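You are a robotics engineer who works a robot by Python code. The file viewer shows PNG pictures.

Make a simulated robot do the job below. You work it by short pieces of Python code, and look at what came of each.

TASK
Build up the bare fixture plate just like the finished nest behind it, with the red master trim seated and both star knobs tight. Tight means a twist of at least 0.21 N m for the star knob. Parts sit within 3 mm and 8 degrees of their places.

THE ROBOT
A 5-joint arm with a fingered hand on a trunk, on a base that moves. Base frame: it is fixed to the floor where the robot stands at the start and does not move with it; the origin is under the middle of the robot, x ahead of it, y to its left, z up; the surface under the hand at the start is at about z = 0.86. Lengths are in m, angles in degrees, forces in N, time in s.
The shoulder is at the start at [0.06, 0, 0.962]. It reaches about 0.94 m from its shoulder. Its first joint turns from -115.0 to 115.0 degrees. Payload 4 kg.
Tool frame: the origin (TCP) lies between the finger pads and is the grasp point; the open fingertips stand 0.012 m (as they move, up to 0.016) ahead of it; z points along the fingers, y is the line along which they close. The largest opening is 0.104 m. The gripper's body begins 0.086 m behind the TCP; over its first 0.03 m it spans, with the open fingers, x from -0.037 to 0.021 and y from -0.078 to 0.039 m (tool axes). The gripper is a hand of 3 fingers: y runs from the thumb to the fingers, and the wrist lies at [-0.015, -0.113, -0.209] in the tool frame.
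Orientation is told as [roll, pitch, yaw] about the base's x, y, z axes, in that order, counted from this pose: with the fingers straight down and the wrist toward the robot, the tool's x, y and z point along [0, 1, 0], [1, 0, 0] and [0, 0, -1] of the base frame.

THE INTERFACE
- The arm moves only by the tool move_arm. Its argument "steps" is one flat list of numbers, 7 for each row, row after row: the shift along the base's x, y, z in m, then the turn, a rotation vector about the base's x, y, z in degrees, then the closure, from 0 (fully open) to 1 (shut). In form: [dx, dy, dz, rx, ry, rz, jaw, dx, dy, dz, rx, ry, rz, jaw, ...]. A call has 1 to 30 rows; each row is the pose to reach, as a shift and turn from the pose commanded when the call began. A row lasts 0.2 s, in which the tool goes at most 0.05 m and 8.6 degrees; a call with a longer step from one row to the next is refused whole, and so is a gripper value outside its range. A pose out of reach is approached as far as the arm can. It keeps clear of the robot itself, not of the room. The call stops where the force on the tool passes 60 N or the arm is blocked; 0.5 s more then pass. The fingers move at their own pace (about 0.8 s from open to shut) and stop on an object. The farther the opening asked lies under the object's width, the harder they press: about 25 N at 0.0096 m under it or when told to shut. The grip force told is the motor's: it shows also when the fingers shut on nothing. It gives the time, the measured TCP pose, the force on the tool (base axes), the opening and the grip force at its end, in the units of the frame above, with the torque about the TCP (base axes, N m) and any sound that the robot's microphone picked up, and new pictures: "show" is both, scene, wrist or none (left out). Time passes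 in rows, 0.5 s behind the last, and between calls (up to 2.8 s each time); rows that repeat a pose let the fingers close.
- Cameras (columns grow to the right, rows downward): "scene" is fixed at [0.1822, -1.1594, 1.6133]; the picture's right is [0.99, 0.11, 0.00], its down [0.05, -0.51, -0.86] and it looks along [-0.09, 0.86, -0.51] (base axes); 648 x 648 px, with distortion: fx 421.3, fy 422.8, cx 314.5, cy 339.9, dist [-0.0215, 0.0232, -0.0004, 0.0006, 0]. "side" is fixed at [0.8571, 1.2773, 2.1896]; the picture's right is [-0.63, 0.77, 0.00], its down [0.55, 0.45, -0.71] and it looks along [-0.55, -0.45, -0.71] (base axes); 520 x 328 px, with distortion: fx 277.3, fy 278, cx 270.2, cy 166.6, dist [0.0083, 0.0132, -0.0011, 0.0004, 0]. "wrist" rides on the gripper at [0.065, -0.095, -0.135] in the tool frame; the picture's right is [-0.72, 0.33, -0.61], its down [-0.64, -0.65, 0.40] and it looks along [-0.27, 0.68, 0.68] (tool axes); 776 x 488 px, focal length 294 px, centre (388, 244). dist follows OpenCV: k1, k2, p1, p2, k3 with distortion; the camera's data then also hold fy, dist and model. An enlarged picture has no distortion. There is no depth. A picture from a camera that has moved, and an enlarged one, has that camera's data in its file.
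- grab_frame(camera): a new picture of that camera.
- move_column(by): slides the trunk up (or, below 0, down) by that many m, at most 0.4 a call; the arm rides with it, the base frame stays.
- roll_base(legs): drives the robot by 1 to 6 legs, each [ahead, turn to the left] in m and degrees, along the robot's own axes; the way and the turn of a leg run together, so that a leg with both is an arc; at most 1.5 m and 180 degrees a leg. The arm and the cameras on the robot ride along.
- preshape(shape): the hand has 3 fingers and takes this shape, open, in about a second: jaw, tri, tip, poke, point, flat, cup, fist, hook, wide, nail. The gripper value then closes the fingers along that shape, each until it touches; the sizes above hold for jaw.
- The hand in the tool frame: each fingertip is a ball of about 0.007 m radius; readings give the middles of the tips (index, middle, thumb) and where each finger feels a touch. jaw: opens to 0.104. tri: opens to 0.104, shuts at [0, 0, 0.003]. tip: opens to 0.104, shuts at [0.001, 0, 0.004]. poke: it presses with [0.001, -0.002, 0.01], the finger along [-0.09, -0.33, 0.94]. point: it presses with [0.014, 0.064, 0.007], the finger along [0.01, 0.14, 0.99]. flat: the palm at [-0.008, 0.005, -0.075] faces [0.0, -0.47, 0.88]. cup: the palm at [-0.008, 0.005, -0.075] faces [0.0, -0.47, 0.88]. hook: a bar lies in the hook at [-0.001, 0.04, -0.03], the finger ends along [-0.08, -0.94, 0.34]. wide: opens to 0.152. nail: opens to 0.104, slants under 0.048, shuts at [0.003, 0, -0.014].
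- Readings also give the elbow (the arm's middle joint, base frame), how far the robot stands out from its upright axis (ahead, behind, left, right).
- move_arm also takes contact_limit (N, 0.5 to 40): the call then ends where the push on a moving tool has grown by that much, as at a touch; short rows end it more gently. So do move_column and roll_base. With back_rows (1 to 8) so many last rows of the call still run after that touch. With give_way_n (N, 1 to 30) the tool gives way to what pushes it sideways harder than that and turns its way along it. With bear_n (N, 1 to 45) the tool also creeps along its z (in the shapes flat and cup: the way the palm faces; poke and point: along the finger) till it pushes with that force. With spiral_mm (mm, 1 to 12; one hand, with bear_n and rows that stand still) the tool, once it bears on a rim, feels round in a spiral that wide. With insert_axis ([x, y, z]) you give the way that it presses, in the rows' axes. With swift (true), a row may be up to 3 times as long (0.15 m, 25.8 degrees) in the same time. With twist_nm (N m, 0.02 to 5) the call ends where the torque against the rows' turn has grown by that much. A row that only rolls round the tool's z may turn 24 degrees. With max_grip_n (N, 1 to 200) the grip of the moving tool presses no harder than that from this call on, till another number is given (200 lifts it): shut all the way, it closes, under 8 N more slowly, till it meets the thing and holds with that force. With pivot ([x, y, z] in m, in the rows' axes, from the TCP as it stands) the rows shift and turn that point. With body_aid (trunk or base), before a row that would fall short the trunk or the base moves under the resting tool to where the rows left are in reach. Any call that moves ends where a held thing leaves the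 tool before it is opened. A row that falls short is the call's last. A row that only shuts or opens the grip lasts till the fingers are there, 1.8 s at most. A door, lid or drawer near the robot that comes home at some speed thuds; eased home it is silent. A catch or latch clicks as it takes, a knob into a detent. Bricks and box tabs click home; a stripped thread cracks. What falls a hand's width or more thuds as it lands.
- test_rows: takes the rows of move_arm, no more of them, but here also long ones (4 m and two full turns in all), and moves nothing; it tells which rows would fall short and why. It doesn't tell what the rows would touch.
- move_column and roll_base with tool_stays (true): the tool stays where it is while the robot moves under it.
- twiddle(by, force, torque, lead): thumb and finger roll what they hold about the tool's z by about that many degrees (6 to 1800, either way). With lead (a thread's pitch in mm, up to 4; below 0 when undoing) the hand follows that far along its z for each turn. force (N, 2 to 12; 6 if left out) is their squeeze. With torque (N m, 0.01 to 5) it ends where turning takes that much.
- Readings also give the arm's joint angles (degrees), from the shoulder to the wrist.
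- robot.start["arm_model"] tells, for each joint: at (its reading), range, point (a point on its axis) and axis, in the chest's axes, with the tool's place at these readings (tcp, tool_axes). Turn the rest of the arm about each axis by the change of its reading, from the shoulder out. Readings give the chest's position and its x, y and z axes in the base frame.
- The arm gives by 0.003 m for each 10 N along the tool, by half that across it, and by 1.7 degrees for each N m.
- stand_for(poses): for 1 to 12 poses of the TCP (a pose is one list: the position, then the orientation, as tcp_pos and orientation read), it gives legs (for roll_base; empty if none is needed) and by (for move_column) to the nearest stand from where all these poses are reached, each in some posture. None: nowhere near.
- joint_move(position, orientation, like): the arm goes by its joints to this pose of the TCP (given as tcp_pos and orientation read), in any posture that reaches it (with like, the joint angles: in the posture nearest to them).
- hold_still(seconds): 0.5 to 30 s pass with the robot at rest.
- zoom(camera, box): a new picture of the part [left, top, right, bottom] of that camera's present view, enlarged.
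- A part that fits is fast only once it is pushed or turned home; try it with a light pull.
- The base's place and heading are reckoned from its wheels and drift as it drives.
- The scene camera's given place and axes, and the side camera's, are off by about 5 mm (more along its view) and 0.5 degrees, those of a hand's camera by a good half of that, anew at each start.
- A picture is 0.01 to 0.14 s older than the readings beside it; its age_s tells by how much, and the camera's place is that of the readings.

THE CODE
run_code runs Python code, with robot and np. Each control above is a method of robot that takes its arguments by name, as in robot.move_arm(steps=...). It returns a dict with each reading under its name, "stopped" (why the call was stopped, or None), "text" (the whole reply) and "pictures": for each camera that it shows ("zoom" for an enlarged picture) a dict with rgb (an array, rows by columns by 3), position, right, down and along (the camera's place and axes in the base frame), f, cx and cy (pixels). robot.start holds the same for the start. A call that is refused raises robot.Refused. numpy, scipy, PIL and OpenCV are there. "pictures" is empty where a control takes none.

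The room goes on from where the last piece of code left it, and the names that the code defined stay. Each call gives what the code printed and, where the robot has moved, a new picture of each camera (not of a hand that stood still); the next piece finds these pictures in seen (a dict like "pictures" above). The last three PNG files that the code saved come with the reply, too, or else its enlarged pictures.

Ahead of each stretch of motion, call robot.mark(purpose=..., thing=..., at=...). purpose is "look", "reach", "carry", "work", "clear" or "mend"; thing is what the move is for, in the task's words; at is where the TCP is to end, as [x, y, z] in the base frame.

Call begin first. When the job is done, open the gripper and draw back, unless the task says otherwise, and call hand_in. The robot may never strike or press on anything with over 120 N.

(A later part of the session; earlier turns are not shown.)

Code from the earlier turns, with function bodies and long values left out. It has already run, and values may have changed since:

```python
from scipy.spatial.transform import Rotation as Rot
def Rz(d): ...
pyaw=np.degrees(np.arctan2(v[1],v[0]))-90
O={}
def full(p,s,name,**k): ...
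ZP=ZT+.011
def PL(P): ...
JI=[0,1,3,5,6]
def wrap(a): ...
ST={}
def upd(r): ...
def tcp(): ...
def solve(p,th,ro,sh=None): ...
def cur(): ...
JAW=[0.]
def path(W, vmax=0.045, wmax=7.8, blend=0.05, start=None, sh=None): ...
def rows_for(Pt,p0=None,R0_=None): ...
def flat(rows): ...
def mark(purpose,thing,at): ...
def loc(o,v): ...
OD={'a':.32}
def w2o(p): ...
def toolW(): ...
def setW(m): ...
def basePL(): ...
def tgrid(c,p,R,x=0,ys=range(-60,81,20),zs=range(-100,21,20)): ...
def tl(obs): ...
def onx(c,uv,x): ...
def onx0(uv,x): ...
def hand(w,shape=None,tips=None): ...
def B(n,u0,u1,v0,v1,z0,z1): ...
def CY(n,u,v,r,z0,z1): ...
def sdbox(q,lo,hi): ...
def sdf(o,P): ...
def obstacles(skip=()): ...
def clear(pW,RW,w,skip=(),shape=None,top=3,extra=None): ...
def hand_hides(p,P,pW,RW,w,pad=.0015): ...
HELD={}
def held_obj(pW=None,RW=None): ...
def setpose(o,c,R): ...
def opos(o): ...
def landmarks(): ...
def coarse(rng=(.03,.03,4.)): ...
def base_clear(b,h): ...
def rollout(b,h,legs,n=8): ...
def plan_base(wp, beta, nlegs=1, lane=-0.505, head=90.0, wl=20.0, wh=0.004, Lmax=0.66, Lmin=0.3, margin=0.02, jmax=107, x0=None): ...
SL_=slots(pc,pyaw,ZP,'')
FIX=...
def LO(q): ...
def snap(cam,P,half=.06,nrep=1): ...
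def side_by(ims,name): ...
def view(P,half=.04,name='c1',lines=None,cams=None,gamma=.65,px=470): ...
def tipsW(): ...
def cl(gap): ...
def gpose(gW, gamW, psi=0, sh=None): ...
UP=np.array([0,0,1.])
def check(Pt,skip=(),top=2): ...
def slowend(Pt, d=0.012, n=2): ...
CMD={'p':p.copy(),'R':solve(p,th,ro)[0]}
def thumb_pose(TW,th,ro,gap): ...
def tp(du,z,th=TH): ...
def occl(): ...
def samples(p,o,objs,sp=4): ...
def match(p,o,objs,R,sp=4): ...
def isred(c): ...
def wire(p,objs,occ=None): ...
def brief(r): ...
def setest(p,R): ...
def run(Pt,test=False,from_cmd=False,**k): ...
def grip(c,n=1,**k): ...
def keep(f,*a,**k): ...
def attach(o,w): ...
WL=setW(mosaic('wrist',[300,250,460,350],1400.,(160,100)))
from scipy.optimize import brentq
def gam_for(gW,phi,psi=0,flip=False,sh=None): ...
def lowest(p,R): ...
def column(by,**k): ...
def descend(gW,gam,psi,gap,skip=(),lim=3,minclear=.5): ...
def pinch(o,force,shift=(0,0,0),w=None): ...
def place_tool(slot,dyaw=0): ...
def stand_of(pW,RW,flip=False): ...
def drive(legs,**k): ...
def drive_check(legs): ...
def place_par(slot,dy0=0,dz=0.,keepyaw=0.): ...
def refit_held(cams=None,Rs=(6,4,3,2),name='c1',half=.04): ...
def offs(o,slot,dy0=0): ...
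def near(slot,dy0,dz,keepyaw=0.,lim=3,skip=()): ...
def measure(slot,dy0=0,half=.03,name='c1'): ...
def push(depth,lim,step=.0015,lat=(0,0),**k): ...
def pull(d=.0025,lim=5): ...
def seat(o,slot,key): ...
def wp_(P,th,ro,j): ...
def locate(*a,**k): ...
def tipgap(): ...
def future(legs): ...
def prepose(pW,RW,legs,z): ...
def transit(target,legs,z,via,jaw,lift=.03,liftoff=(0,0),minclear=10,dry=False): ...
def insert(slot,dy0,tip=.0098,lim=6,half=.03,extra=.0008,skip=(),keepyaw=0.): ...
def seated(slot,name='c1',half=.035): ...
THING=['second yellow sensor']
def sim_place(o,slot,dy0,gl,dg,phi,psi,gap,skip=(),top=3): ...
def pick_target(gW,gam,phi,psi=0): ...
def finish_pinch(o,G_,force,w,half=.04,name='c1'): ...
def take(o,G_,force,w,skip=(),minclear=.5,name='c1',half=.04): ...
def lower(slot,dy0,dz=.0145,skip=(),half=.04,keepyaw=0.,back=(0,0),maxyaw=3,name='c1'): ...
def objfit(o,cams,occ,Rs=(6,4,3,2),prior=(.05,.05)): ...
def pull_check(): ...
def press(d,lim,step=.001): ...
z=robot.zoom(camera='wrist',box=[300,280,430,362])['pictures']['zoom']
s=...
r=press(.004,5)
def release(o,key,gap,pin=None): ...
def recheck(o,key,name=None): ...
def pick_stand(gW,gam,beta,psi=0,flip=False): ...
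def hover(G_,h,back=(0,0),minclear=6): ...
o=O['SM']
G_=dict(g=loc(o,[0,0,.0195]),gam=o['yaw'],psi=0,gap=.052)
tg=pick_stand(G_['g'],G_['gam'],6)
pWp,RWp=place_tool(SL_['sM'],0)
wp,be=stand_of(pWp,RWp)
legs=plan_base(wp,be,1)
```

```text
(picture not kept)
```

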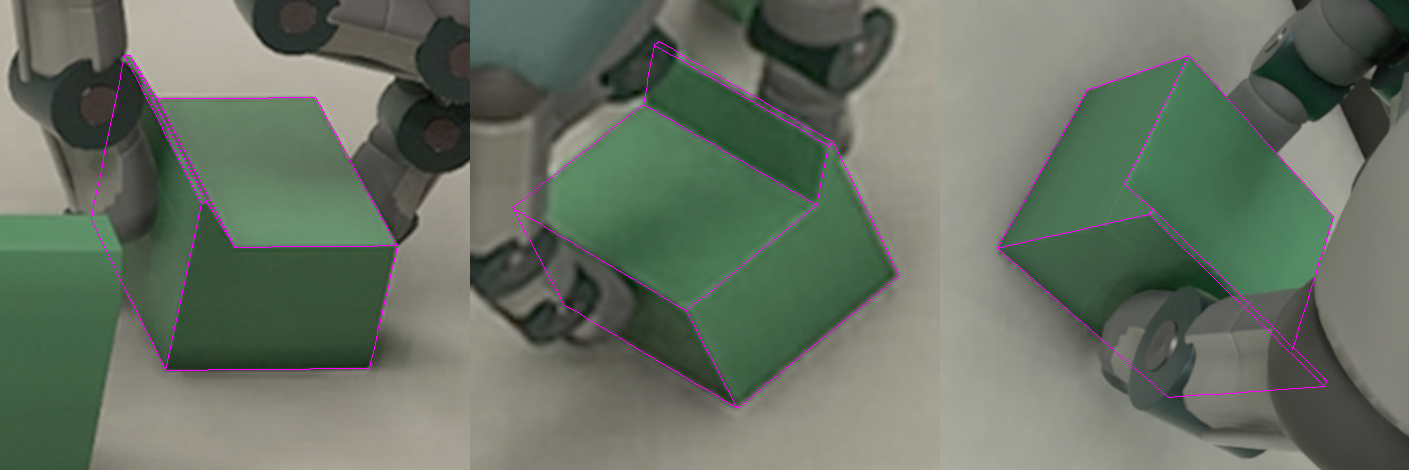

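```python
def run(Pt,test=False,from_cmd=False,**k):
    n=int(np.ceil(len(Pt)/30))
    for ch in np.array_split(Pt,n):
        rows=rows_for(ch,CMD['p'],CMD['R']) if from_cmd else rows_for(ch)
        if test: print(len(Pt),robot.test_rows(steps=flat(rows))['text']); return
        r=upd(robot.move_arm(steps=flat(rows),**k)); JAW[0]=rows[-1][6]; brief(r); CMD.clear()
        if r['stopped'] or 'bear_n' in k or 'give_way_n' in k: break
        CMD.update(p=ch[-1][:3].copy(),R=solve(ch[-1][:3],ch[-1][3],ch[-1][4])[0]); d=tcp()[0]-CMD['p']; dr=Rot.from_matrix(tcp()[1]@CMD['R'].T).as_rotvec()
        if np.linalg.norm(d)<.0055 and np.linalg.norm(r['wrist_force'])<2.5: setest(CMD['p']+.15*d,Rot.from_rotvec(.5*dr).as_matrix()@CMD['R'])
        else: print('    err',(d@Rz(pyaw-OD['a'])*1e3).round(1),np.degrees(dr).round(1))
    return r
def brief(r):
    ex=[l for l in r['text'].split('\n') if not l.startswith(('time_s','tcp_pos','orientation','wrist_force','ft_torque','gripper_width','grasp_force','shape','fingertips','joint angles','elbow','trunk travel','robot x','stands out','chest','joints allow','touch','mean force','stopped'))]
    print('t',r['time_s'],'F',r['wrist_force'],'w',r['gripper_width'],'g',r['grasp_force'],'j',[round(r['joint angles'][i]) for i in JI],('STOP '+r['stopped'][:70]) if r['stopped'] else '',*ex)
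import io,contextlib
def quiet(f):
    def g(*a,**k):
        b=io.StringIO()
        try:
            with contextlib.redirect_stdout(b): return f(*a,**k)
        finally: print(' | '.join(l for l in b.getvalue().split('\n') if l and not l.startswith(('cam shift','coarse')) or 'coarse' in l and float(l.split()[-1])<.6))
    return g
locate=quiet(locate); refit_held=quiet(refit_held)
def setdown(slot,dy0,tip=.0095,lim=6,half=.04,keepyaw=.3,skip=(),name='c1',ok=1.3):
    r=insert(slot,dy0,tip,lim,half,extra=.0018,skip=skip,keepyaw=keepyaw); d=measure(slot,dy0,half,name); return abs(d[2])<ok and np.hypot(d[0],d[1])<1.5
mark('carry',THING[0],w2o(pWp))
transit((pWp,RWp),legs,.125,[([.06,-.31,.125],.3)],1,lift=.06)
refit_held(name=None); d=lower(SL_['sM'],0,name=None,maxyaw=2.6)
if setdown(SL_['sM'],0): release(o,'sM',.043)
```

```text
prepose [-0.0156 -0.4834  0.125 ] 140.6 -19.0 res 0.0
clear: table/4 table/26 G3/31 G3/41 G3/51 G3/51 G3/59 bar1/76 CL/72 SH/71
t 122.9 F [-0.1, 0.3, -0.6] w 0.029 g 14.6 j [106, 39, 123, -22, -19] 
drive: hand (31.1, 'studN') base [94, 143, 136, 86, 37, 26]
t 126.2 F [0.3, 0.1, -1.5] w 0.029 g 14.8 j [106, 39, 123, -22, -19] 
    base by wheels [-0.503  0.06 ] 90.1
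tool corr [ 0.9  0.6 -2.7] [-0.01 -0.13  0.26] dz -2.2 base [-0.502   0.0664] 90.6
SM n [125, 87, 207] med [0.25, 0.3, 0.31] hand shift [-0.  -0.   0.2] | in-hand change [ 0.6 -0.1 -0. ] [-0.1  0.4  2.8]
yaw left -0.59
clear: studN/55 Y2/37 Y2/21 Y2/15 Y2/13 Y2/12 Y2/11
t 127.8 F [-0.5, -0.4, -0.3] w 0.0289 g 15.5 j [105, 51, 119, -29, -20] 
tool corr [0.9 1.1 0. ] [ 0.03 -0.11 -0.01] dz -1.9 base [-0.501   0.0679] 90.58
SM n [125, 90, 203] med [0.21, 0.68, 0.24] hand shift [0.  0.  0.1] | in-hand change [-0.6 -0.2 -0.1] [ 0.2 -0.3 -1.3]
off slot mm [ 0.7  0.8 14.7] yaw 0.7 lean u,v [0.5 0.2]
clear: pin_bN1/11 pin_bN1/10
yaw left -0.1
t 128.7 F [0.6, 0.9, -1.2] w 0.0289 g 14.7 j [105, 52, 119, -30, -19] 
tool corr [-0.6 -0.6 -0.2] [ 0.04 -0.04  0.05] dz -2.0 base [-0.5017  0.0668] 90.64
SM n [113, 90, 204] med [0.37, 0.69, 0.26] hand shift [-0.1 -0.  -0.1] | in-hand change [-0.  -0.   0.1] [ 0.1  0.  -0. ]
off slot mm [-0.9 -0.6  8.8] yaw 0.1 lean u,v [0.1 0.1]
t 130.6 F [0.1, 1.3, 1.9] w 0.029 g 15.0 j [105, 54, 118, -31, -19] 
tool corr [ 0.1 -0.2  1.8] [ 0.08 -0.06 -0.08] dz -0.3 base [-0.5016  0.0674] 90.56
SM n [113, 81, 196] med [0.35, 0.54, 0.31] hand shift [-0.1 -0.1 -0.1] | in-hand change [0.1 0.3 0. ] [-0.1  0.   0.1]
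off slot mm [-0.1 -0.4 -0.2] yaw 0.1 lean u,v [0.  0.1]
t 132.0 F [-0.7, -0.7, 0.7] w 0.043 g 0.1 j [105, 54, 118, -31, -19]
at 132 s; pictures: scene, wrist, side, c0.png, c1.png
```

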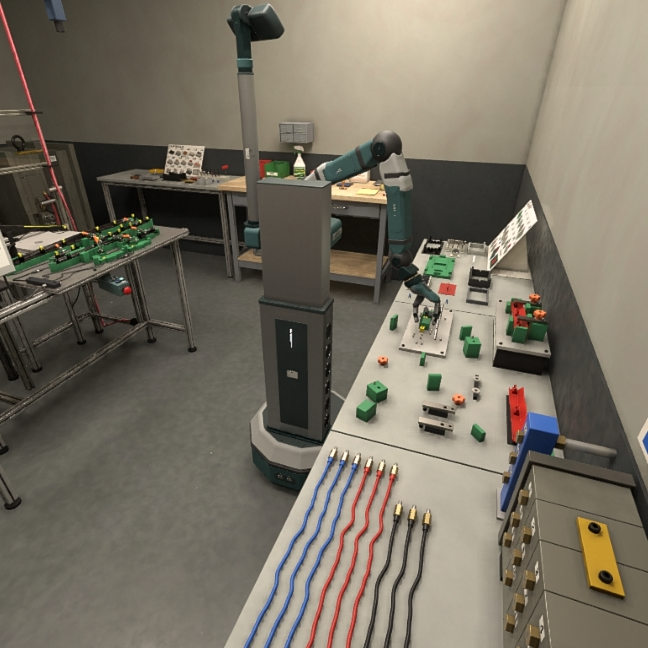

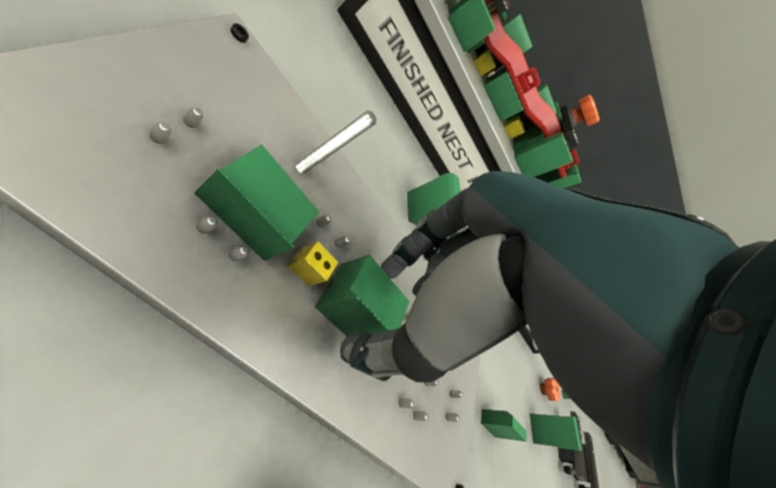

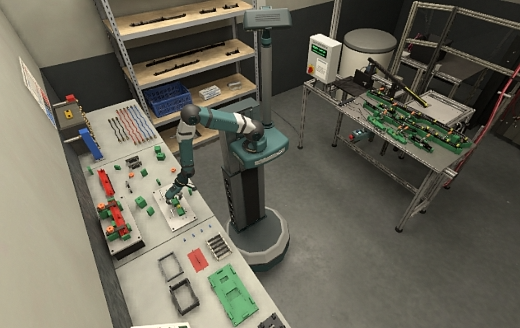

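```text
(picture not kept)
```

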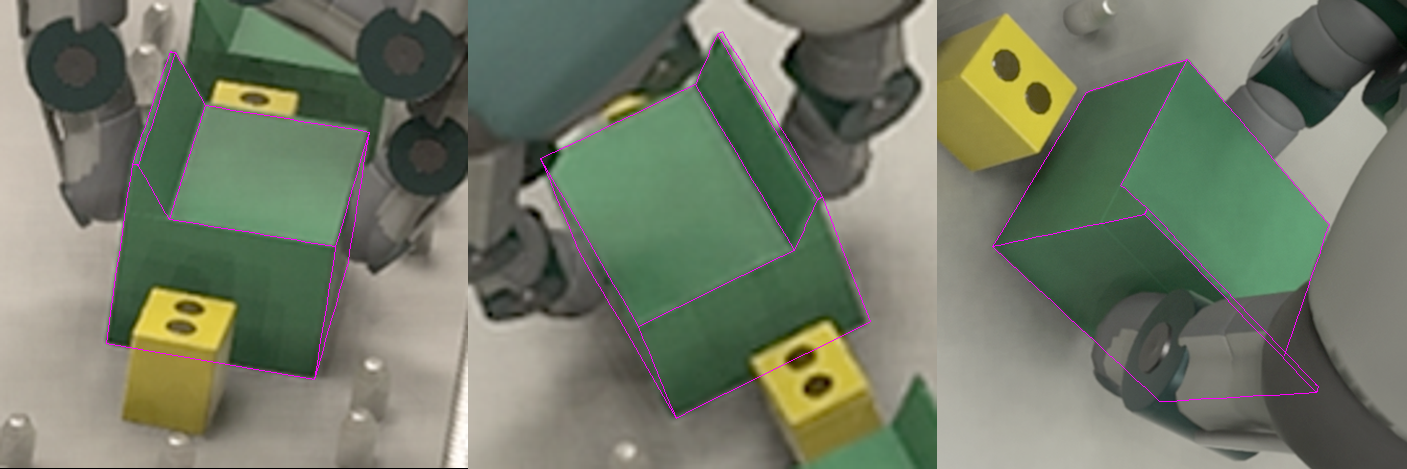

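```python
mark('clear',THING[0],tcp()[0]+UP*.06); column(.06); locate(False,Rs=(10,5,3,2)); recheck(O['SM'],'sM')
o=O['G1']; THING[0]='tall back guide'
G_=dict(g=loc(o,[0,0,.039]),gam=o['yaw']-180,psi=0,gap=.034); tg=pick_stand(G_['g'],G_['gam'],-18); legs=plan_base(*stand_of(*tg),1,Lmin=.27,jmax=109); print(clear(*tg,.034,top=4))
mark('reach',THING[0],w2o(tg[0]))
def transit(target,legs,z,via,jaw,lift=.03,liftoff=(0,0),minclear=10,dry=False):
    p,th,ro=prepose(*target,legs,z); c0=cur(); lo=Rz(pyaw-OD['a'])@[*liftoff,0]; s0=np.r_[c0[:3]+UP*(.004 if lift else 0),c0[3:],JAW[0]]
    W=[wp_(c0[:3]+UP*lift+lo,*c0[3:],JAW[0])] if lift else []
    for q,s in via: W.append(wp_(LO(q),c0[3]+(th-c0[3])*s,c0[4]+(ro-c0[4])*s,JAW[0]+(jaw-JAW[0])*min(1,s*1.5)))
    Pt=path(W+[wp_(p,th,ro,jaw)],blend=.05,start=s0); Pt=np.r_[[s0],Pt] if lift else Pt; m,b=check(Pt)
    if dry: return
    assert not b and m>-1
    r=run(Pt); assert not r['stopped']
    if legs:
        assert drive_check(legs)>minclear; r=drive(legs); assert not r['stopped']
    locate(bool(legs),Rs=(16,8,4,2))
transit(tg,legs,.105,[],cl(.034),lift=0)
hover(G_,.03); take(o,G_,15,.0138)
pWp,RWp=place_tool(SL_['bP'],0); wp,be=stand_of(pWp,RWp); print(wp,be,clear(pWp,RWp,.024,skip=('G1',),top=4)); legs=plan_base(wp,be,1)
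```

```text
t 133.3 F [0.1, 0.3, -0.2] w 0.0427 g 0.1 j [105, 54, 118, -31, -19] 
tool corr [ 0.5 -1.3 -2.8] [-0.02 -0.4   0.  ] dz -3.2 base [-0.5009  0.0667] 90.56
SM n [121, 96, 309] med [0.32, 0.66, 0.16] hand shift [-0. -0.  0.]
off slot mm [ 0.1 -0.3 -0.1] yaw 0.0 lean u,v [-0.3  0. ]
lean -0.8
legs [[-0.0507, -0.67]] end [-0.501  0.016] 89.9 wrist r 0.282 clear 0.023 cost 0.05
[(9.6, 'G1', 0), (29.1, 'plate', 0), (31.5, 'table', 0), (52.2, 'SM', 7)]
prepose [-0.1196  0.0225  0.105 ] 143.0 -1.3 res -0.0
clear: SM/43 SM/48 G1/57 G1/55
t 134.6 F [-0.2, 0.1, -0.3] w 0.0326 g 0.0 j [108, 49, 137, -43, -1] 
drive: hand (43.8, 'G1') base [24, 23, 23, 23, 23, 26]
t 135.8 F [-0.2, -0.9, 0.4] w 0.0325 g 0.0 j [108, 49, 137, -43, -1] 
    base by wheels [-0.503  0.014] 89.8
tool corr [-1.7  0.1  3.4] [-0.02 -0.19  0.49] dz 0.2 base [-0.4998  0.0167] 89.75
lean -0.9
clear: G1/37 G1/25 G1/20 G1/17
t 137.0 F [-0.1, -0.1, -0.1] w 0.0325 g 0.0 j [108, 56, 133, -46, -1] 
tool corr [-1.4  0.9  0.1] [-0.11 -0.16 -0.09] dz 0.4 base [-0.4997  0.0188] 89.68
clear: G1/13 G1/10 G1/10 G1/10 G1/10
t 138.6 F [-1.4, -0.1, -0.9] w 0.0325 g 0.0 j [108, 61, 130, -48, -2] 
tool corr [ 0.7 -0.  -0. ] [ 0.08 -0.09  0.16] dz 0.3 base [-0.499   0.0177] 89.84
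pinch off target [-0.5 -0.9 -0.2]
t 140.6 F [0.5, -0.2, -0.1] w 0.0072 g 14.5 j [108, 61, 130, -48, -2] 
    tips [[0.0006, 0.011, 0.003], [-0.0097, -0.0034, -0.0552], [0.0001, -0.0124, 0.0025]]
tool corr [-1.3  0.5 -0.2] [ 0.03 -0.21 -0.05] dz 0.1 base [-0.5004  0.0186] 89.79
G1 n [92, 60, 177] med [0.39, 0.45, 0.3] hand shift [ 0.4  0.  -0. ] | in-hand change [ 0.1 -0.2 -0.8] [ 2.7  0.4 -1.4]
tips in part [[-10.4  -1.3  38.8]
 [ 13.   -1.2  38.2]]
[-0.1124  0.0331  0.2573] -2.7344958245269595 [(14.2, 'Y2', 41), (15.6, 'SM', 41), (19.0, 'SL', 41), (24.4, 'studP', 7)]
legs [[-0.0271, -0.03]] end [-0.5   -0.008] 89.8 wrist r 0.388 clear 0.026 cost 0.03
at 141 s; pictures: scene, wrist, side, c0.png, c1.png
```

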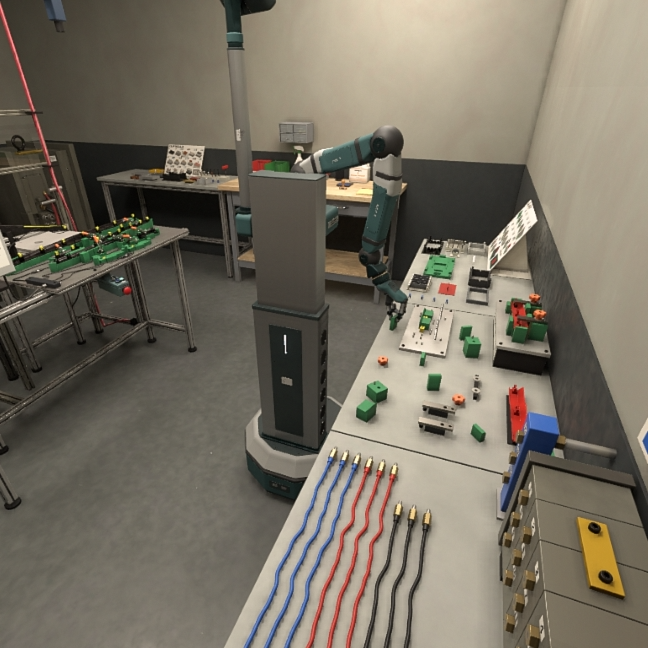

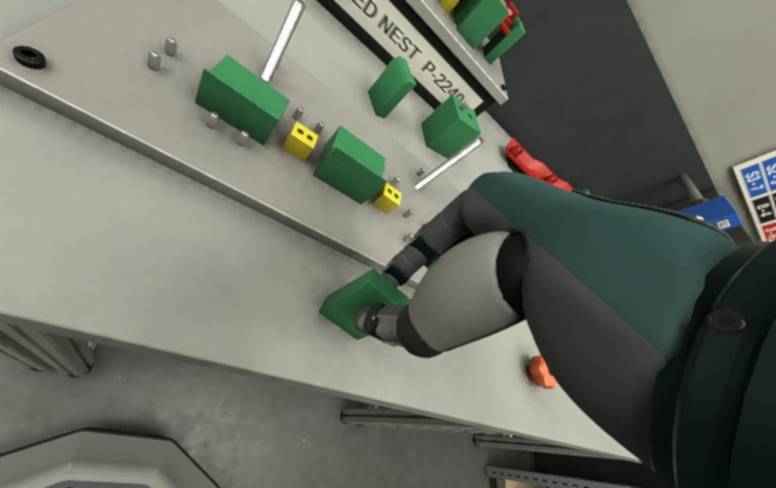

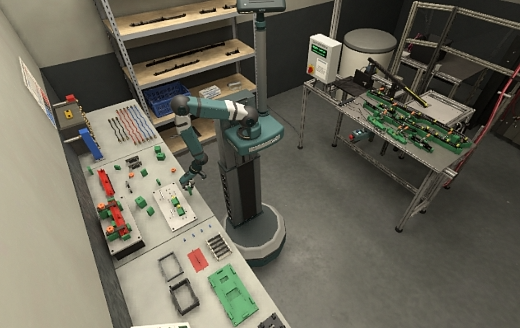

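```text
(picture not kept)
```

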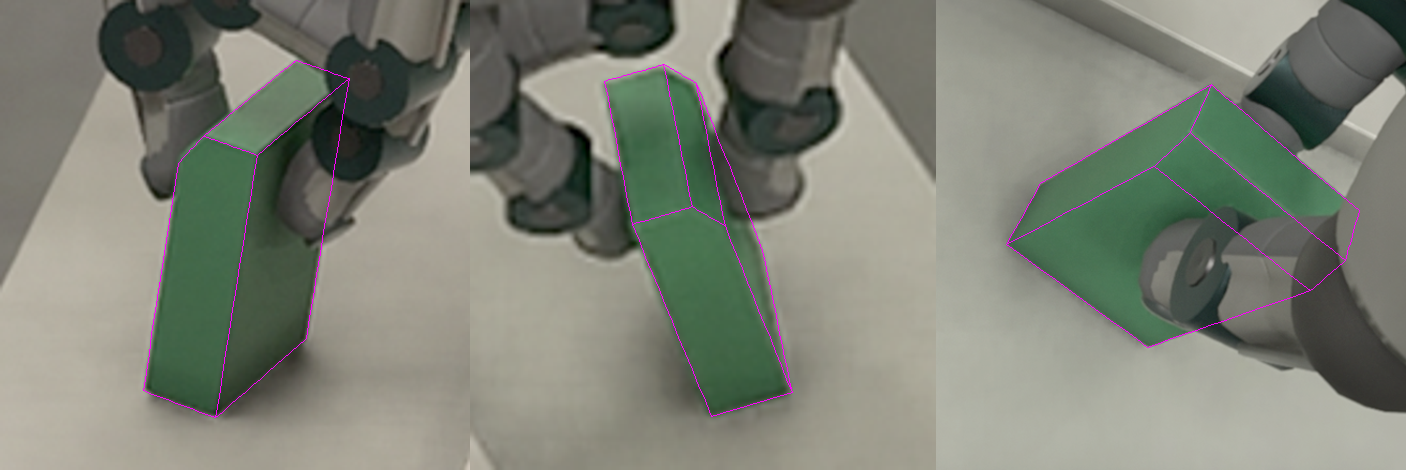

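```python
import inspect,types
def src(*ns):
    for n in ns:
        f=globals()[n]
        try:
            s=inspect.getsource(f)
            if f.__closure__:
                for c in f.__closure__:
                    if isinstance(c.cell_contents,types.FunctionType): s+='#inner\n'+inspect.getsource(c.cell_contents)
            print(s.rstrip())
        except Exception as e: print(n,'nosrc',e)
src('run','cl','gpose','slowend','grip','keep','attach','gam_for','lowest','refit_held','column','descend','pinch','place_tool','stand_of','drive','drive_check','place_par','objfit','offs','near','measure','push','pull','seat','wp_','take','tipgap','future','prepose')
```

```text
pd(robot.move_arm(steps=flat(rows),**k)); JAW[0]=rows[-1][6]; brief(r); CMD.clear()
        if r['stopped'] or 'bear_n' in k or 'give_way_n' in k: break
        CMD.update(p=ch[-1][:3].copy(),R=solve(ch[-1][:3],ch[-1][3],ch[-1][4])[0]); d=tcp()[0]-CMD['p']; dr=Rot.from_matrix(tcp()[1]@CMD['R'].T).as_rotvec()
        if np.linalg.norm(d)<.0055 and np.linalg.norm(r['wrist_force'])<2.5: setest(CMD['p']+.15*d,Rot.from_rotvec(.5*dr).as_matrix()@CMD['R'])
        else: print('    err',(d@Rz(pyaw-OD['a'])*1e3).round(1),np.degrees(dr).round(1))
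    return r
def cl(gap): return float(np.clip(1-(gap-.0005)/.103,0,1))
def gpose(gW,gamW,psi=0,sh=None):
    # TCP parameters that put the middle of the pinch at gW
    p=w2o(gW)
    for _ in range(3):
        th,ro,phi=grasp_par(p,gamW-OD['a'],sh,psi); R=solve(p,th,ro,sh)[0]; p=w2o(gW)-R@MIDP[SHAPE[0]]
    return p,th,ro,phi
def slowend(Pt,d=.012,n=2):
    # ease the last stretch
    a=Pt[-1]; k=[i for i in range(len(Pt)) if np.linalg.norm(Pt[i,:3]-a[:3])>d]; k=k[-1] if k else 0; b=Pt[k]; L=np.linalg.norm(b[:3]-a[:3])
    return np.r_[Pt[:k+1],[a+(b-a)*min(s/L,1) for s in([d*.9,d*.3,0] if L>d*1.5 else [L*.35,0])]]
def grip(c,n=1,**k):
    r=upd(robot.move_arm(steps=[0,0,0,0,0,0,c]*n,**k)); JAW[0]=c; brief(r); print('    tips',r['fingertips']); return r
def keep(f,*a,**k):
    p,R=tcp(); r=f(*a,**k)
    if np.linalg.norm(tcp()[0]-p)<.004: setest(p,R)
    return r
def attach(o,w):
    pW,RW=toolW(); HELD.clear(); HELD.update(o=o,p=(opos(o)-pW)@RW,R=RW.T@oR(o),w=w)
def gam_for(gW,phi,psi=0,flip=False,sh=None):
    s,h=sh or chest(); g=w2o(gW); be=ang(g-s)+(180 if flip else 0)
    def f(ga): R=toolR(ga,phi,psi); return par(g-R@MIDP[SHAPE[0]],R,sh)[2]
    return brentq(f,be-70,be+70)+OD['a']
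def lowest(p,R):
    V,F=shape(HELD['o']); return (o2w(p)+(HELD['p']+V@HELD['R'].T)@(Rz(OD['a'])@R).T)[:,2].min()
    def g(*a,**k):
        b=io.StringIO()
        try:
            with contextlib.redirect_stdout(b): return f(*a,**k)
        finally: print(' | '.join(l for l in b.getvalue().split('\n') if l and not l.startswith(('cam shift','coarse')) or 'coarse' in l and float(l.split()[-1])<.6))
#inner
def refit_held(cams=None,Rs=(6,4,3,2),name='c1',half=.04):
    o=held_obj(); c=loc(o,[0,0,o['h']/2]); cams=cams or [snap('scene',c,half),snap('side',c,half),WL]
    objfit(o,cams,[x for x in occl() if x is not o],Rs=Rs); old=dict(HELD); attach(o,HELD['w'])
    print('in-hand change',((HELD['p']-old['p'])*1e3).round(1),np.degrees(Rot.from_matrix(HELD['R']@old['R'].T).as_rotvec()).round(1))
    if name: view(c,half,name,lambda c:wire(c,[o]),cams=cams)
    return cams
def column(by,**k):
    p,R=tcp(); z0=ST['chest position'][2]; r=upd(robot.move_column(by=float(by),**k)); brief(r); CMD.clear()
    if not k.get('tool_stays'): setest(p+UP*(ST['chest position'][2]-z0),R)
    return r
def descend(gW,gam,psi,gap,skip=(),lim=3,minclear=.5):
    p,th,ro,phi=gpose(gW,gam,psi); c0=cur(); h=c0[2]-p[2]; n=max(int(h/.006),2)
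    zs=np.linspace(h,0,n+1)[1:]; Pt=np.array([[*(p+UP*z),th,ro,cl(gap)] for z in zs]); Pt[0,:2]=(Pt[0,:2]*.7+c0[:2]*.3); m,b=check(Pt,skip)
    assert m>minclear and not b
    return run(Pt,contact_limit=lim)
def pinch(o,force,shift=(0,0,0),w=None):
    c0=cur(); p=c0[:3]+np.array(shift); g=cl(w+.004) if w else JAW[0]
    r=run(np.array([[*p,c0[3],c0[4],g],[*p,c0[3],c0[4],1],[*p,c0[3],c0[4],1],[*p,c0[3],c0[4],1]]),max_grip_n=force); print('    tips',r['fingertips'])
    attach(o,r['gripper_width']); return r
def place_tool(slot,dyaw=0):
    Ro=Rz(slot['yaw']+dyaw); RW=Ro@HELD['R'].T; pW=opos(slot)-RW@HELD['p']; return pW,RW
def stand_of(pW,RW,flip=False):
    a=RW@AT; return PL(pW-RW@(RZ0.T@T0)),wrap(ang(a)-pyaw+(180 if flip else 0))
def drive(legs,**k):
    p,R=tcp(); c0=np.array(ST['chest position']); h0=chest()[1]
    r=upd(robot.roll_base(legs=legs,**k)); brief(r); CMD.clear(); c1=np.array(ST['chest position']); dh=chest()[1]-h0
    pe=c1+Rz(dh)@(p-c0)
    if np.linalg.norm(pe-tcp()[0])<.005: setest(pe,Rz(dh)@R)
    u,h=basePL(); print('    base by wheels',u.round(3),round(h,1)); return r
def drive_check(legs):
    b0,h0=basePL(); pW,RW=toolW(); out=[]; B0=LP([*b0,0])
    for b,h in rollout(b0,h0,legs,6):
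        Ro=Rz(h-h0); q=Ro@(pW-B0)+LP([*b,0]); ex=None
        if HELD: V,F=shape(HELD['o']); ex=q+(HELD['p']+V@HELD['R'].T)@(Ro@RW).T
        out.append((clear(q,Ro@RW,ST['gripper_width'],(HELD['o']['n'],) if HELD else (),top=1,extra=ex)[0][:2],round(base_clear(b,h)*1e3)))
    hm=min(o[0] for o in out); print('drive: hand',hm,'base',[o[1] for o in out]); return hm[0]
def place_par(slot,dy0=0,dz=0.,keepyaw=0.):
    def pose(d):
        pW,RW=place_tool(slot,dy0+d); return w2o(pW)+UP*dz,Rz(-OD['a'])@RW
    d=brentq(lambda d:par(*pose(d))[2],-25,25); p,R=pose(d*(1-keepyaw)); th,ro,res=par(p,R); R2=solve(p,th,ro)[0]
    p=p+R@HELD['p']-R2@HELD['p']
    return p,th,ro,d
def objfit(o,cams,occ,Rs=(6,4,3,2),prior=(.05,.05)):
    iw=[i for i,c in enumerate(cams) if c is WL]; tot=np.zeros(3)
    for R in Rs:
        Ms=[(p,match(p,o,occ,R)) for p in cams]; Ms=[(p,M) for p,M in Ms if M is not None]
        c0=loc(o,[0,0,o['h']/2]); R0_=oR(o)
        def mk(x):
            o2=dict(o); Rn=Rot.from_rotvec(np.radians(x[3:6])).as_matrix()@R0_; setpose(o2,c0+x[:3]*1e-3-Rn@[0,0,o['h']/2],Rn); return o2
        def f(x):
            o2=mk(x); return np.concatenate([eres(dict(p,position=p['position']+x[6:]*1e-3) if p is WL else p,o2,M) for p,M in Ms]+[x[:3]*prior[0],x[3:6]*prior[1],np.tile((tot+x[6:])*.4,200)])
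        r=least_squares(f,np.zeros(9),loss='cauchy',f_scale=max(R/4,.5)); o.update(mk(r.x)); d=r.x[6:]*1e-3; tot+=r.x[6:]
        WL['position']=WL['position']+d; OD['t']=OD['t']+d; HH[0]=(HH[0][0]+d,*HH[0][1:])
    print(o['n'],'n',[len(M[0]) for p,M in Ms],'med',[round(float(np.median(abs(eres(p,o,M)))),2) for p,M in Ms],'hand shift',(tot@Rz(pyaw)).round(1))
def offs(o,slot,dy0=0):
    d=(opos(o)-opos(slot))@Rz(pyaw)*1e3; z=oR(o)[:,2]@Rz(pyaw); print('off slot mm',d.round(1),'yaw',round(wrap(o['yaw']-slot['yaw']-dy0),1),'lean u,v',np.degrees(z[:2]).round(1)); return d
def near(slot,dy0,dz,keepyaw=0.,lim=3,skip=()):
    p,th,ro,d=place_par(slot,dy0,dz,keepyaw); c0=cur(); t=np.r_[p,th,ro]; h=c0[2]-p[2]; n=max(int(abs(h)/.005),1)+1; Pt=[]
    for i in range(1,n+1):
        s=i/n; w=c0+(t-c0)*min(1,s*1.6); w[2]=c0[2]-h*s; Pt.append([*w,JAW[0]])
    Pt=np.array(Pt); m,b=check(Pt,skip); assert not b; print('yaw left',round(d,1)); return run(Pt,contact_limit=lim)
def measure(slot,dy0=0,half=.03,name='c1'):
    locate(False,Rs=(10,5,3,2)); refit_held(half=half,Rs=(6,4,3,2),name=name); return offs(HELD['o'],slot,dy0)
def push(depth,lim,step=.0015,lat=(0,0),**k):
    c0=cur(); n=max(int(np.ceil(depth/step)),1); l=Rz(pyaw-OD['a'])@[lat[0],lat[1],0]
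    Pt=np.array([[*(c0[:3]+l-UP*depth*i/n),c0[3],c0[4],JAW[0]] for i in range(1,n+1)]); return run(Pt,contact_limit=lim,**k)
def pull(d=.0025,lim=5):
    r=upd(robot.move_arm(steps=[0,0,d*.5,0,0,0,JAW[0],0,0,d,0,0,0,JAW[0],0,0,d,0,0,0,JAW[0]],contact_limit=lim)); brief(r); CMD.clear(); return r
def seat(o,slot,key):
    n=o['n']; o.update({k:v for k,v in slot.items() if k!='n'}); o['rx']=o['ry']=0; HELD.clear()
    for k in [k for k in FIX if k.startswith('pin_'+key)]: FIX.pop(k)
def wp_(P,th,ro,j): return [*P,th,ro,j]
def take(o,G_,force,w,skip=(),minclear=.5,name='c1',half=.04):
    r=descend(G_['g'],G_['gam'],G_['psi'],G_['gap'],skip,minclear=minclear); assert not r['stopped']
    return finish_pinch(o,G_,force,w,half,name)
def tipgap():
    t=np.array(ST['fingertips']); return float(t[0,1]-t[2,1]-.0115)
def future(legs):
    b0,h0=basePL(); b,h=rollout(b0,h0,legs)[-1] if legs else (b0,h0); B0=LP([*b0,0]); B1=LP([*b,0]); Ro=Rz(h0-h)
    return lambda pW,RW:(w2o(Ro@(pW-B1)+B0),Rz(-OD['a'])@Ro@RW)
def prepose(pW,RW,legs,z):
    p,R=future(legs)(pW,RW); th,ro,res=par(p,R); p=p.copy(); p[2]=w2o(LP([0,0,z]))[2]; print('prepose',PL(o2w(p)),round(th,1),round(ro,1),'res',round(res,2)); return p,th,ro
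at 141 s; pictures: none, as the robot has not moved
```

```python
src('lower','insert','seated','sim_place','pick_target','finish_pinch','pull_check','press','release','recheck','pick_stand','hover','setdown','locate','_loc0','coarse','landmarks','occl','held_obj','setpose','opos','setest','toolW','setW','basePL','o2w','w2o','LO','check','clear','obstacles','base_clear','rollout')
```

```text
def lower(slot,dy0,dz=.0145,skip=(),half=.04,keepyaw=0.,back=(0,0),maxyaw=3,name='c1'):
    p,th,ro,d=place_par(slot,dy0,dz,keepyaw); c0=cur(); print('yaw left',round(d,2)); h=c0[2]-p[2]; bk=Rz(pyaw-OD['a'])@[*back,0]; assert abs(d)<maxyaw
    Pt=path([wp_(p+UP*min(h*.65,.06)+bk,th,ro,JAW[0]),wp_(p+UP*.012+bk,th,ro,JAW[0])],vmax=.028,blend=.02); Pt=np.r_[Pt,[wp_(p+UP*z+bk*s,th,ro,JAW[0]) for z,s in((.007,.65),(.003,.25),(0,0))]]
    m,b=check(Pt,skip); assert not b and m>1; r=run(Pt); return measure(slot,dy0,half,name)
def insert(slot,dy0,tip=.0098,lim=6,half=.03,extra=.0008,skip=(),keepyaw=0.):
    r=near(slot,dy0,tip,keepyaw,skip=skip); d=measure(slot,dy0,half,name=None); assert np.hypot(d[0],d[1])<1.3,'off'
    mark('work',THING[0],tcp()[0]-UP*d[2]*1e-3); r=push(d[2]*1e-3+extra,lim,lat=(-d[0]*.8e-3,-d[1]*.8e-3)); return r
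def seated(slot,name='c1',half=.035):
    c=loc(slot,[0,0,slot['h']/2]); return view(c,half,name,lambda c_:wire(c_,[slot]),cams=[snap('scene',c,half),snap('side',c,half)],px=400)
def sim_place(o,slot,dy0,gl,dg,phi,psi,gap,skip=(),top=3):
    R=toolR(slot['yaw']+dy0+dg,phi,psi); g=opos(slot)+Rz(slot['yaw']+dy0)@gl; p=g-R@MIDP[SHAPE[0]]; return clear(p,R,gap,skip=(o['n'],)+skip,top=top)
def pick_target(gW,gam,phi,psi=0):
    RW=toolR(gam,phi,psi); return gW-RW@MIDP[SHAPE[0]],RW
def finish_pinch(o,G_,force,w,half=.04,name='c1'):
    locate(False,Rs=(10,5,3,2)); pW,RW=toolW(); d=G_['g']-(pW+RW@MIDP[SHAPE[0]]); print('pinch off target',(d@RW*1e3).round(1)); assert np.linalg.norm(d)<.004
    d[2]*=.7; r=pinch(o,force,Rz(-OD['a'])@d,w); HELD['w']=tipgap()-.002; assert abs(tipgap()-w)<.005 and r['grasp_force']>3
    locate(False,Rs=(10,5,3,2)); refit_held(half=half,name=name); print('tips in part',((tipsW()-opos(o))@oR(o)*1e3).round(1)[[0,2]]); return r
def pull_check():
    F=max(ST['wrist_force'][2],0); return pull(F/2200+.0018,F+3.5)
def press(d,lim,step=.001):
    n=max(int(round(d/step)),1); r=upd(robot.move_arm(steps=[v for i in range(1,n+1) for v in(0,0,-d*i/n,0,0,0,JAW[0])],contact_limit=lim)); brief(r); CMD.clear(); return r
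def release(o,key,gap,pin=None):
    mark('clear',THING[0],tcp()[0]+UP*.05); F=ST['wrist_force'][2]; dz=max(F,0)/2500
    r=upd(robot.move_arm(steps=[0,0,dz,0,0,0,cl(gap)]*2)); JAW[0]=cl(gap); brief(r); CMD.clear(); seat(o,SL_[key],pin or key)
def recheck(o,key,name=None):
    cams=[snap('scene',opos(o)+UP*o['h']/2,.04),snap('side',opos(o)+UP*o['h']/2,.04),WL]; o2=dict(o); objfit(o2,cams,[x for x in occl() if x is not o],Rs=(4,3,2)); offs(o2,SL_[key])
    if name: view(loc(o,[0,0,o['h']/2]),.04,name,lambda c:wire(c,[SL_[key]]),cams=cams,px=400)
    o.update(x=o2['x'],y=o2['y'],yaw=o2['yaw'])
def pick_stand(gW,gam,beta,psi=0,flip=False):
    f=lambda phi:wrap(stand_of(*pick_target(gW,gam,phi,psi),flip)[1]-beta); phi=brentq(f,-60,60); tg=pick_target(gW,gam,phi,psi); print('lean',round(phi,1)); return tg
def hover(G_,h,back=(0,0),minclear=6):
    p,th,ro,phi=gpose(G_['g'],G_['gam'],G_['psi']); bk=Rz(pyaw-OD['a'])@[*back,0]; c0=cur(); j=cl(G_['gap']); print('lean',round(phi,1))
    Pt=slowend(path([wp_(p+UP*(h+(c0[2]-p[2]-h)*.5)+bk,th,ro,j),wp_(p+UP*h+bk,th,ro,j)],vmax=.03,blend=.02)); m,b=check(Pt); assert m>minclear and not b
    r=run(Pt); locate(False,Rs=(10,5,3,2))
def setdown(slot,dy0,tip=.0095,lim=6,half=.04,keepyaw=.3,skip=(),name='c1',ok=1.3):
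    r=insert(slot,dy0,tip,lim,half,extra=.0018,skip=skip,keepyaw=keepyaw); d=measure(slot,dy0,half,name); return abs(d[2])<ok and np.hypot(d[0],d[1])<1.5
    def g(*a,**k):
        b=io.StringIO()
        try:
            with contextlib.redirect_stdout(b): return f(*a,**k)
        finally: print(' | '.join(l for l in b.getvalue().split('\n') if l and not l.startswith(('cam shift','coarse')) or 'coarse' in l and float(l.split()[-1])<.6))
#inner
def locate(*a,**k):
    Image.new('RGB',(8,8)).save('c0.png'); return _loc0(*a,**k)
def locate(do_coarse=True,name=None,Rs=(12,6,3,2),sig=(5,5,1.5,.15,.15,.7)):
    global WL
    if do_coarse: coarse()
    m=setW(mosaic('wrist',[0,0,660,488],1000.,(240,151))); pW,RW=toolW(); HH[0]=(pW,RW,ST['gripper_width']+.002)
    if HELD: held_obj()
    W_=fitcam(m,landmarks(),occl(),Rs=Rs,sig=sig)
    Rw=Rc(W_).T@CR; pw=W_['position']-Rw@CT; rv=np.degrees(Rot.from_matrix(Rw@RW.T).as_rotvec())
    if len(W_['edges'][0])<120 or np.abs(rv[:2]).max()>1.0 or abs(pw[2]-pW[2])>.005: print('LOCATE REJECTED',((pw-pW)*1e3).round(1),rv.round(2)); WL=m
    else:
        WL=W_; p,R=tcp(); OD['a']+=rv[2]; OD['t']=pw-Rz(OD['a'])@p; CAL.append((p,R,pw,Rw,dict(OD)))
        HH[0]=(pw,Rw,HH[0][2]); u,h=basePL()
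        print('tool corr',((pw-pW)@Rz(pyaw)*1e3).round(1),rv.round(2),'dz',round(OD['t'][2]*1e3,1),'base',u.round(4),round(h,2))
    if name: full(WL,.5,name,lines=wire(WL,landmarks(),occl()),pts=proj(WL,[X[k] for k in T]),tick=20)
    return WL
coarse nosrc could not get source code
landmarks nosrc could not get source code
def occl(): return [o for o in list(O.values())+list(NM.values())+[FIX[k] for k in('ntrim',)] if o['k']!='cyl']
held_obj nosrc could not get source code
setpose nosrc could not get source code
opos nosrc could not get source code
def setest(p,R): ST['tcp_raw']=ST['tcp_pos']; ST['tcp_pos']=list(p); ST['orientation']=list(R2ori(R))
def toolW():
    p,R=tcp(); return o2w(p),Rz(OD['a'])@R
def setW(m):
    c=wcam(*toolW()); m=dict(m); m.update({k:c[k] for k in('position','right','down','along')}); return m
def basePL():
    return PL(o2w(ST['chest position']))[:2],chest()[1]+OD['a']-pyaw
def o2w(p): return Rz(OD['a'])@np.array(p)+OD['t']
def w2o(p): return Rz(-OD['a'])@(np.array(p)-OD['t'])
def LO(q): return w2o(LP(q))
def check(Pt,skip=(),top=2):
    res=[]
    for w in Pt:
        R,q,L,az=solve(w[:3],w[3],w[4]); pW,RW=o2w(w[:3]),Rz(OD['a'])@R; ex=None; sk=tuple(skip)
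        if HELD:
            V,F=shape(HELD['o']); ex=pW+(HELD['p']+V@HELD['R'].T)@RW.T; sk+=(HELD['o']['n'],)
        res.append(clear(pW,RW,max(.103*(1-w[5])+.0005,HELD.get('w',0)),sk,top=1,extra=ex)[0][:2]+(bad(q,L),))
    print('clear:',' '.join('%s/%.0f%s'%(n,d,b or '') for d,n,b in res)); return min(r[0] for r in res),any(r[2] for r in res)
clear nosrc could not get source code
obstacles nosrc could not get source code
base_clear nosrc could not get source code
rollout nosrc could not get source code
at 141 s; pictures: none, as the robot has not moved
```

```python
src('B','CY','sdf','prism','shape','oR','wverts','loc','snap','view','crop','around','mosaic','full','circ','tri','atz','PL','LP','tipsW','wcam','camW','fit')
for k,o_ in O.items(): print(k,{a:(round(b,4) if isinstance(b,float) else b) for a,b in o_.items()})
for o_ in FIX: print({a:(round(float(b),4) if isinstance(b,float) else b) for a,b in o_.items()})
```

```text
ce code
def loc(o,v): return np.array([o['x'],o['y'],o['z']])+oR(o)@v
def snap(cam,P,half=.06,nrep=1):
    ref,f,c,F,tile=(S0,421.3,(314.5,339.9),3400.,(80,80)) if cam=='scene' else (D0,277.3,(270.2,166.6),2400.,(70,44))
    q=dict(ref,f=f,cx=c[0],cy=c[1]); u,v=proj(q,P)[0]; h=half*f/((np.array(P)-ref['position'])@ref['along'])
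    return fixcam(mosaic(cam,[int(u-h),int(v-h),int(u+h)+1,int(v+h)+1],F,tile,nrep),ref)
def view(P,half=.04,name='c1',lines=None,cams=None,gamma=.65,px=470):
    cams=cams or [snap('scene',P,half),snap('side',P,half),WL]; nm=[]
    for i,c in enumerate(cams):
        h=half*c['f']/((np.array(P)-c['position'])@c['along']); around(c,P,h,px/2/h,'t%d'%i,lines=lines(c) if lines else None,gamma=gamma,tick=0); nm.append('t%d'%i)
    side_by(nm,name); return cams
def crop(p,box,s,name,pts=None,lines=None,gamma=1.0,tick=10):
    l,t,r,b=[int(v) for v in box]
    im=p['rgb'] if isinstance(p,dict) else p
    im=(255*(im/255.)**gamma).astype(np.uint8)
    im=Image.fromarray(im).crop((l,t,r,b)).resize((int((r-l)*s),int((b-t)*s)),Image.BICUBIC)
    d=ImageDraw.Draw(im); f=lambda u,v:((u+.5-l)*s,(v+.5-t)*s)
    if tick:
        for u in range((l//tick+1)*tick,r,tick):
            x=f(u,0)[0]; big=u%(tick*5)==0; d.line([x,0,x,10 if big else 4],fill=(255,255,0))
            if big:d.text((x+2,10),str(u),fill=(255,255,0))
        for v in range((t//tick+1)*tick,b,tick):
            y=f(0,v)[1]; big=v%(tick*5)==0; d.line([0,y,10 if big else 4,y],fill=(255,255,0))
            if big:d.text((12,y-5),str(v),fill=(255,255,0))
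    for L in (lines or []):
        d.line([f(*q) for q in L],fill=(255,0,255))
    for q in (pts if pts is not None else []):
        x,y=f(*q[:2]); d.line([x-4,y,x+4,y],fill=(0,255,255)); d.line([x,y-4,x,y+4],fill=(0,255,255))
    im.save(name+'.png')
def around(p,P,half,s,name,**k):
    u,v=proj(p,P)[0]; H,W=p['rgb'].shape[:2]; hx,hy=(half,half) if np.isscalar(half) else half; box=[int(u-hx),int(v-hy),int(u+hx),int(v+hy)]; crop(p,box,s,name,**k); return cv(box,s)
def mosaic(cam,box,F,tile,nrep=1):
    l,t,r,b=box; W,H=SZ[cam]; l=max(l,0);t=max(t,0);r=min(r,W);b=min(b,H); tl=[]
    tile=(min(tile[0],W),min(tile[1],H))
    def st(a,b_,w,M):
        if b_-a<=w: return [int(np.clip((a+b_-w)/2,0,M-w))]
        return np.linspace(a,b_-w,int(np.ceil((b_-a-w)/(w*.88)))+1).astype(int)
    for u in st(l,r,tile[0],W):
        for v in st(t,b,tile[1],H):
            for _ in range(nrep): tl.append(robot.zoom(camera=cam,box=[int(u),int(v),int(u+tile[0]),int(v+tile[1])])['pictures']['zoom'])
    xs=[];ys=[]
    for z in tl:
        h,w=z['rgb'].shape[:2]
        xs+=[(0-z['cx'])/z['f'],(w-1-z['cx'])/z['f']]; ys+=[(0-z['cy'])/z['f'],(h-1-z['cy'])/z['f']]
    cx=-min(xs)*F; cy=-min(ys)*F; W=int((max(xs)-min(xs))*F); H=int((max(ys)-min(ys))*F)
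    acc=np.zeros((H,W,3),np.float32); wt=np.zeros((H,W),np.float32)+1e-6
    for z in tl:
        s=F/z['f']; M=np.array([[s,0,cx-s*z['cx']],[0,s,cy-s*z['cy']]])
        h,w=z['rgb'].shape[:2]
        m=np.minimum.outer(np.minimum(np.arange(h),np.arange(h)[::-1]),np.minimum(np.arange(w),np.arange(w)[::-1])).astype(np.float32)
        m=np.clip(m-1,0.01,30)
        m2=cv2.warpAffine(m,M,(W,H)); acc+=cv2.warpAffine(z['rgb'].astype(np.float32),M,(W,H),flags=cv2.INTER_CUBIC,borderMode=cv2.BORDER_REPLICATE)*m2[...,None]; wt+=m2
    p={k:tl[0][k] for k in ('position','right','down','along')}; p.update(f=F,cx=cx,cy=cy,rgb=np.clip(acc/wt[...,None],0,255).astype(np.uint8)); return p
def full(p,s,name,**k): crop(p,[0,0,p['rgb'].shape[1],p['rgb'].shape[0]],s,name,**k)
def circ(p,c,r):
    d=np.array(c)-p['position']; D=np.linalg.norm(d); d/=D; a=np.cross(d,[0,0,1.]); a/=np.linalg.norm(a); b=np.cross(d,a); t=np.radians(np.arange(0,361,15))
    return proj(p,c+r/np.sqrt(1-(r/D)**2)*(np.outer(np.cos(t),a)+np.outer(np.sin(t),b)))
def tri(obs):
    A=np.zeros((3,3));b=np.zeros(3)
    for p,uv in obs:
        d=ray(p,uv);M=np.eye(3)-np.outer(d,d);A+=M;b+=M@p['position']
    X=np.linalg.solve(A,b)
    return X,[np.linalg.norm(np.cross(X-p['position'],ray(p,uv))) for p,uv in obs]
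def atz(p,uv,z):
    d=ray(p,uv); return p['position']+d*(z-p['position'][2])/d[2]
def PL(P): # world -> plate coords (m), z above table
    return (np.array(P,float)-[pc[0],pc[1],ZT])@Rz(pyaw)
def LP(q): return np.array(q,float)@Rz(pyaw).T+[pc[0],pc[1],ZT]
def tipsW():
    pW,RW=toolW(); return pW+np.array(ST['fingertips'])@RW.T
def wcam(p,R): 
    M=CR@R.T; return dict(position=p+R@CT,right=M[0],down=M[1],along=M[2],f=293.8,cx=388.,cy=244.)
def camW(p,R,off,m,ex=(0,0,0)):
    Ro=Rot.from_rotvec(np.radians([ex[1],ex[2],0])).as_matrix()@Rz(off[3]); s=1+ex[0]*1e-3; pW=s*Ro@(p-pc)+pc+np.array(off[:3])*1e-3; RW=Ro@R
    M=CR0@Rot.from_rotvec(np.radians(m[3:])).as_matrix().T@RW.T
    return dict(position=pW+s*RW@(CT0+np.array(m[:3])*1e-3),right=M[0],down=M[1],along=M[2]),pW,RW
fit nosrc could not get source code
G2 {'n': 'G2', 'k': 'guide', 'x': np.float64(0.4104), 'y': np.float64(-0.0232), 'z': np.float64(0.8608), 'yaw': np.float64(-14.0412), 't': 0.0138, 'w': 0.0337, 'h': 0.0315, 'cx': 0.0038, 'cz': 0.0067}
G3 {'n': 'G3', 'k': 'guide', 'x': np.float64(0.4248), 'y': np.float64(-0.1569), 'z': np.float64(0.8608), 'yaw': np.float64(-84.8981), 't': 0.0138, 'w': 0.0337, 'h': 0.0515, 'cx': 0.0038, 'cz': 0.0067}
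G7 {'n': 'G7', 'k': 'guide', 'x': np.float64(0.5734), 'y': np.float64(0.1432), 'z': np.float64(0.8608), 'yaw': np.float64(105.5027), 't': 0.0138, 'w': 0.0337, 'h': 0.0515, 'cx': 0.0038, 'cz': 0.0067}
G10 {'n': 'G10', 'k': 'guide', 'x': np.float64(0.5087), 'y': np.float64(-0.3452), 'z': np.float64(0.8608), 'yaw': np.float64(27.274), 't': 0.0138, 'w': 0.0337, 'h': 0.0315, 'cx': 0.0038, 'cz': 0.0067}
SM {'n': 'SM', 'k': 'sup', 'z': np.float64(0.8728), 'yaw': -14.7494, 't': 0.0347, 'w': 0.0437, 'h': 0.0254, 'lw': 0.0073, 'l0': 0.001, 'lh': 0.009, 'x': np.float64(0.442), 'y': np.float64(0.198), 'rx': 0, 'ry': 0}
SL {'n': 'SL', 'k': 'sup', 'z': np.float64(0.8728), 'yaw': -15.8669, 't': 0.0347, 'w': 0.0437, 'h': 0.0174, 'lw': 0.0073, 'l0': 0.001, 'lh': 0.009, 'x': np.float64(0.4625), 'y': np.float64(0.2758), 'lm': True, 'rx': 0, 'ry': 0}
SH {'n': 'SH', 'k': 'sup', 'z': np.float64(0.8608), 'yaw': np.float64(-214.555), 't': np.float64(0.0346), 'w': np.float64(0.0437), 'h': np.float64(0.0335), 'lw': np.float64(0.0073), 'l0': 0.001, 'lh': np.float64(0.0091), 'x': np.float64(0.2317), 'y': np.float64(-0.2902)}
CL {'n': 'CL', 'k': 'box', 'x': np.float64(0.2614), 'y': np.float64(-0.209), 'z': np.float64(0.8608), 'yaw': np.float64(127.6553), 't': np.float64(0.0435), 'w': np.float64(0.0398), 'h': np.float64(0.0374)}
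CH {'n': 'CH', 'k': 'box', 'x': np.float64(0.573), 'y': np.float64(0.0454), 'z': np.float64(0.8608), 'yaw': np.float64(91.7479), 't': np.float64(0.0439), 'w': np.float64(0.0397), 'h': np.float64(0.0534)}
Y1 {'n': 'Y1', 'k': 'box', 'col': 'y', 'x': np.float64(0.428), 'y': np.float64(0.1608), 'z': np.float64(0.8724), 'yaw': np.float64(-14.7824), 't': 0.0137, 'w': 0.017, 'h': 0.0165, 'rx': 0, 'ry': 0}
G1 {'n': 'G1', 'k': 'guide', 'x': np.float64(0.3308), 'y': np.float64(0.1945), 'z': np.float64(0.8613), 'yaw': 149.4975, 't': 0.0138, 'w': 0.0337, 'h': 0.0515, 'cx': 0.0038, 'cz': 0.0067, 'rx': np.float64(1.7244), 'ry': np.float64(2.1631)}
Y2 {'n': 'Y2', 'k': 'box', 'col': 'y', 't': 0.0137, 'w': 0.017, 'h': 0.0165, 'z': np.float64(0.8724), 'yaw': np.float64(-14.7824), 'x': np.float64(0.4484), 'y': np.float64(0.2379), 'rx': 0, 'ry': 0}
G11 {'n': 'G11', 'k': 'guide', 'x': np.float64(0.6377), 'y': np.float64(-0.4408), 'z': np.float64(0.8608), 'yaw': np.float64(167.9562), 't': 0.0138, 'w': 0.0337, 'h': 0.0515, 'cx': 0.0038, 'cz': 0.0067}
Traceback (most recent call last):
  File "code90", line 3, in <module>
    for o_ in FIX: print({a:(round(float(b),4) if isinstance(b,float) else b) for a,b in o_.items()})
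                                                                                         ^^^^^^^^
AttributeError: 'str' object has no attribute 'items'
at 141 s; pictures: none, as the robot has not moved
```

```python
print(o['n'],HELD['p'],legs,PL(pWp))
mark('carry',THING[0],w2o(pWp)); transit((pWp,RWp),legs,.125,[],1,lift=.06)
refit_held(name=None); d=lower(SL_['bP'],0,name='c1',maxyaw=2.6)
```

```text
G1 [ 0.0001 -0.0012  0.0413] [[-0.0271, -0.03]] [0.0108 0.0409 0.0533]
prepose [0.0109 0.0682 0.125 ] 140.3 -2.3 res -0.0
clear: table/4 table/25 plate/55 SM/44 SM/30 SM/32 studP/19 studP/14
t 142.6 F [1.4, 0.0, 0.3] w 0.0064 g 15.0 j [92, 49, 119, -28, -2] 
drive: hand (13.0, 'studP') base [26, 29, 32, 35, 37, 40]
t 144.0 F [0.3, 0.4, -0.1] w 0.0064 g 15.1 j [92, 49, 119, -28, -2] 
    base by wheels [-0.502 -0.006] 89.7
tool corr [ 0.5  1.3 -0.6] [-0.08 -0.24  0.14] dz -0.5 base [-0.4993 -0.0094] 89.68
G1 n [86, 56, 77] med [0.36, 0.45, 0.13] hand shift [-0.  0.  0.] | in-hand change [ 3.5 -1.6 -0.4] [ 1.7  3.3 -2.7]
yaw left 6.56
Traceback (most recent call last):
  File "code91", line 3, in <module>
    refit_held(name=None); d=lower(SL_['bP'],0,name='c1',maxyaw=2.6)
                             ~~~~~^^^^^^^^^^^^^^^^^^^^^^^^^^^^^^^^^^
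  File "code76", line 3, in lower
    p,th,ro,d=place_par(slot,dy0,dz,keepyaw); c0=cur(); print('yaw left',round(d,2)); h=c0[2]-p[2]; bk=Rz(pyaw-OD['a'])@[*back,0]; assert abs(d)<maxyaw
                                                                                                                                          ^^^^^^^^^^^^^
AssertionError
at 144 s; pictures: scene, wrist, side, c0.png
```

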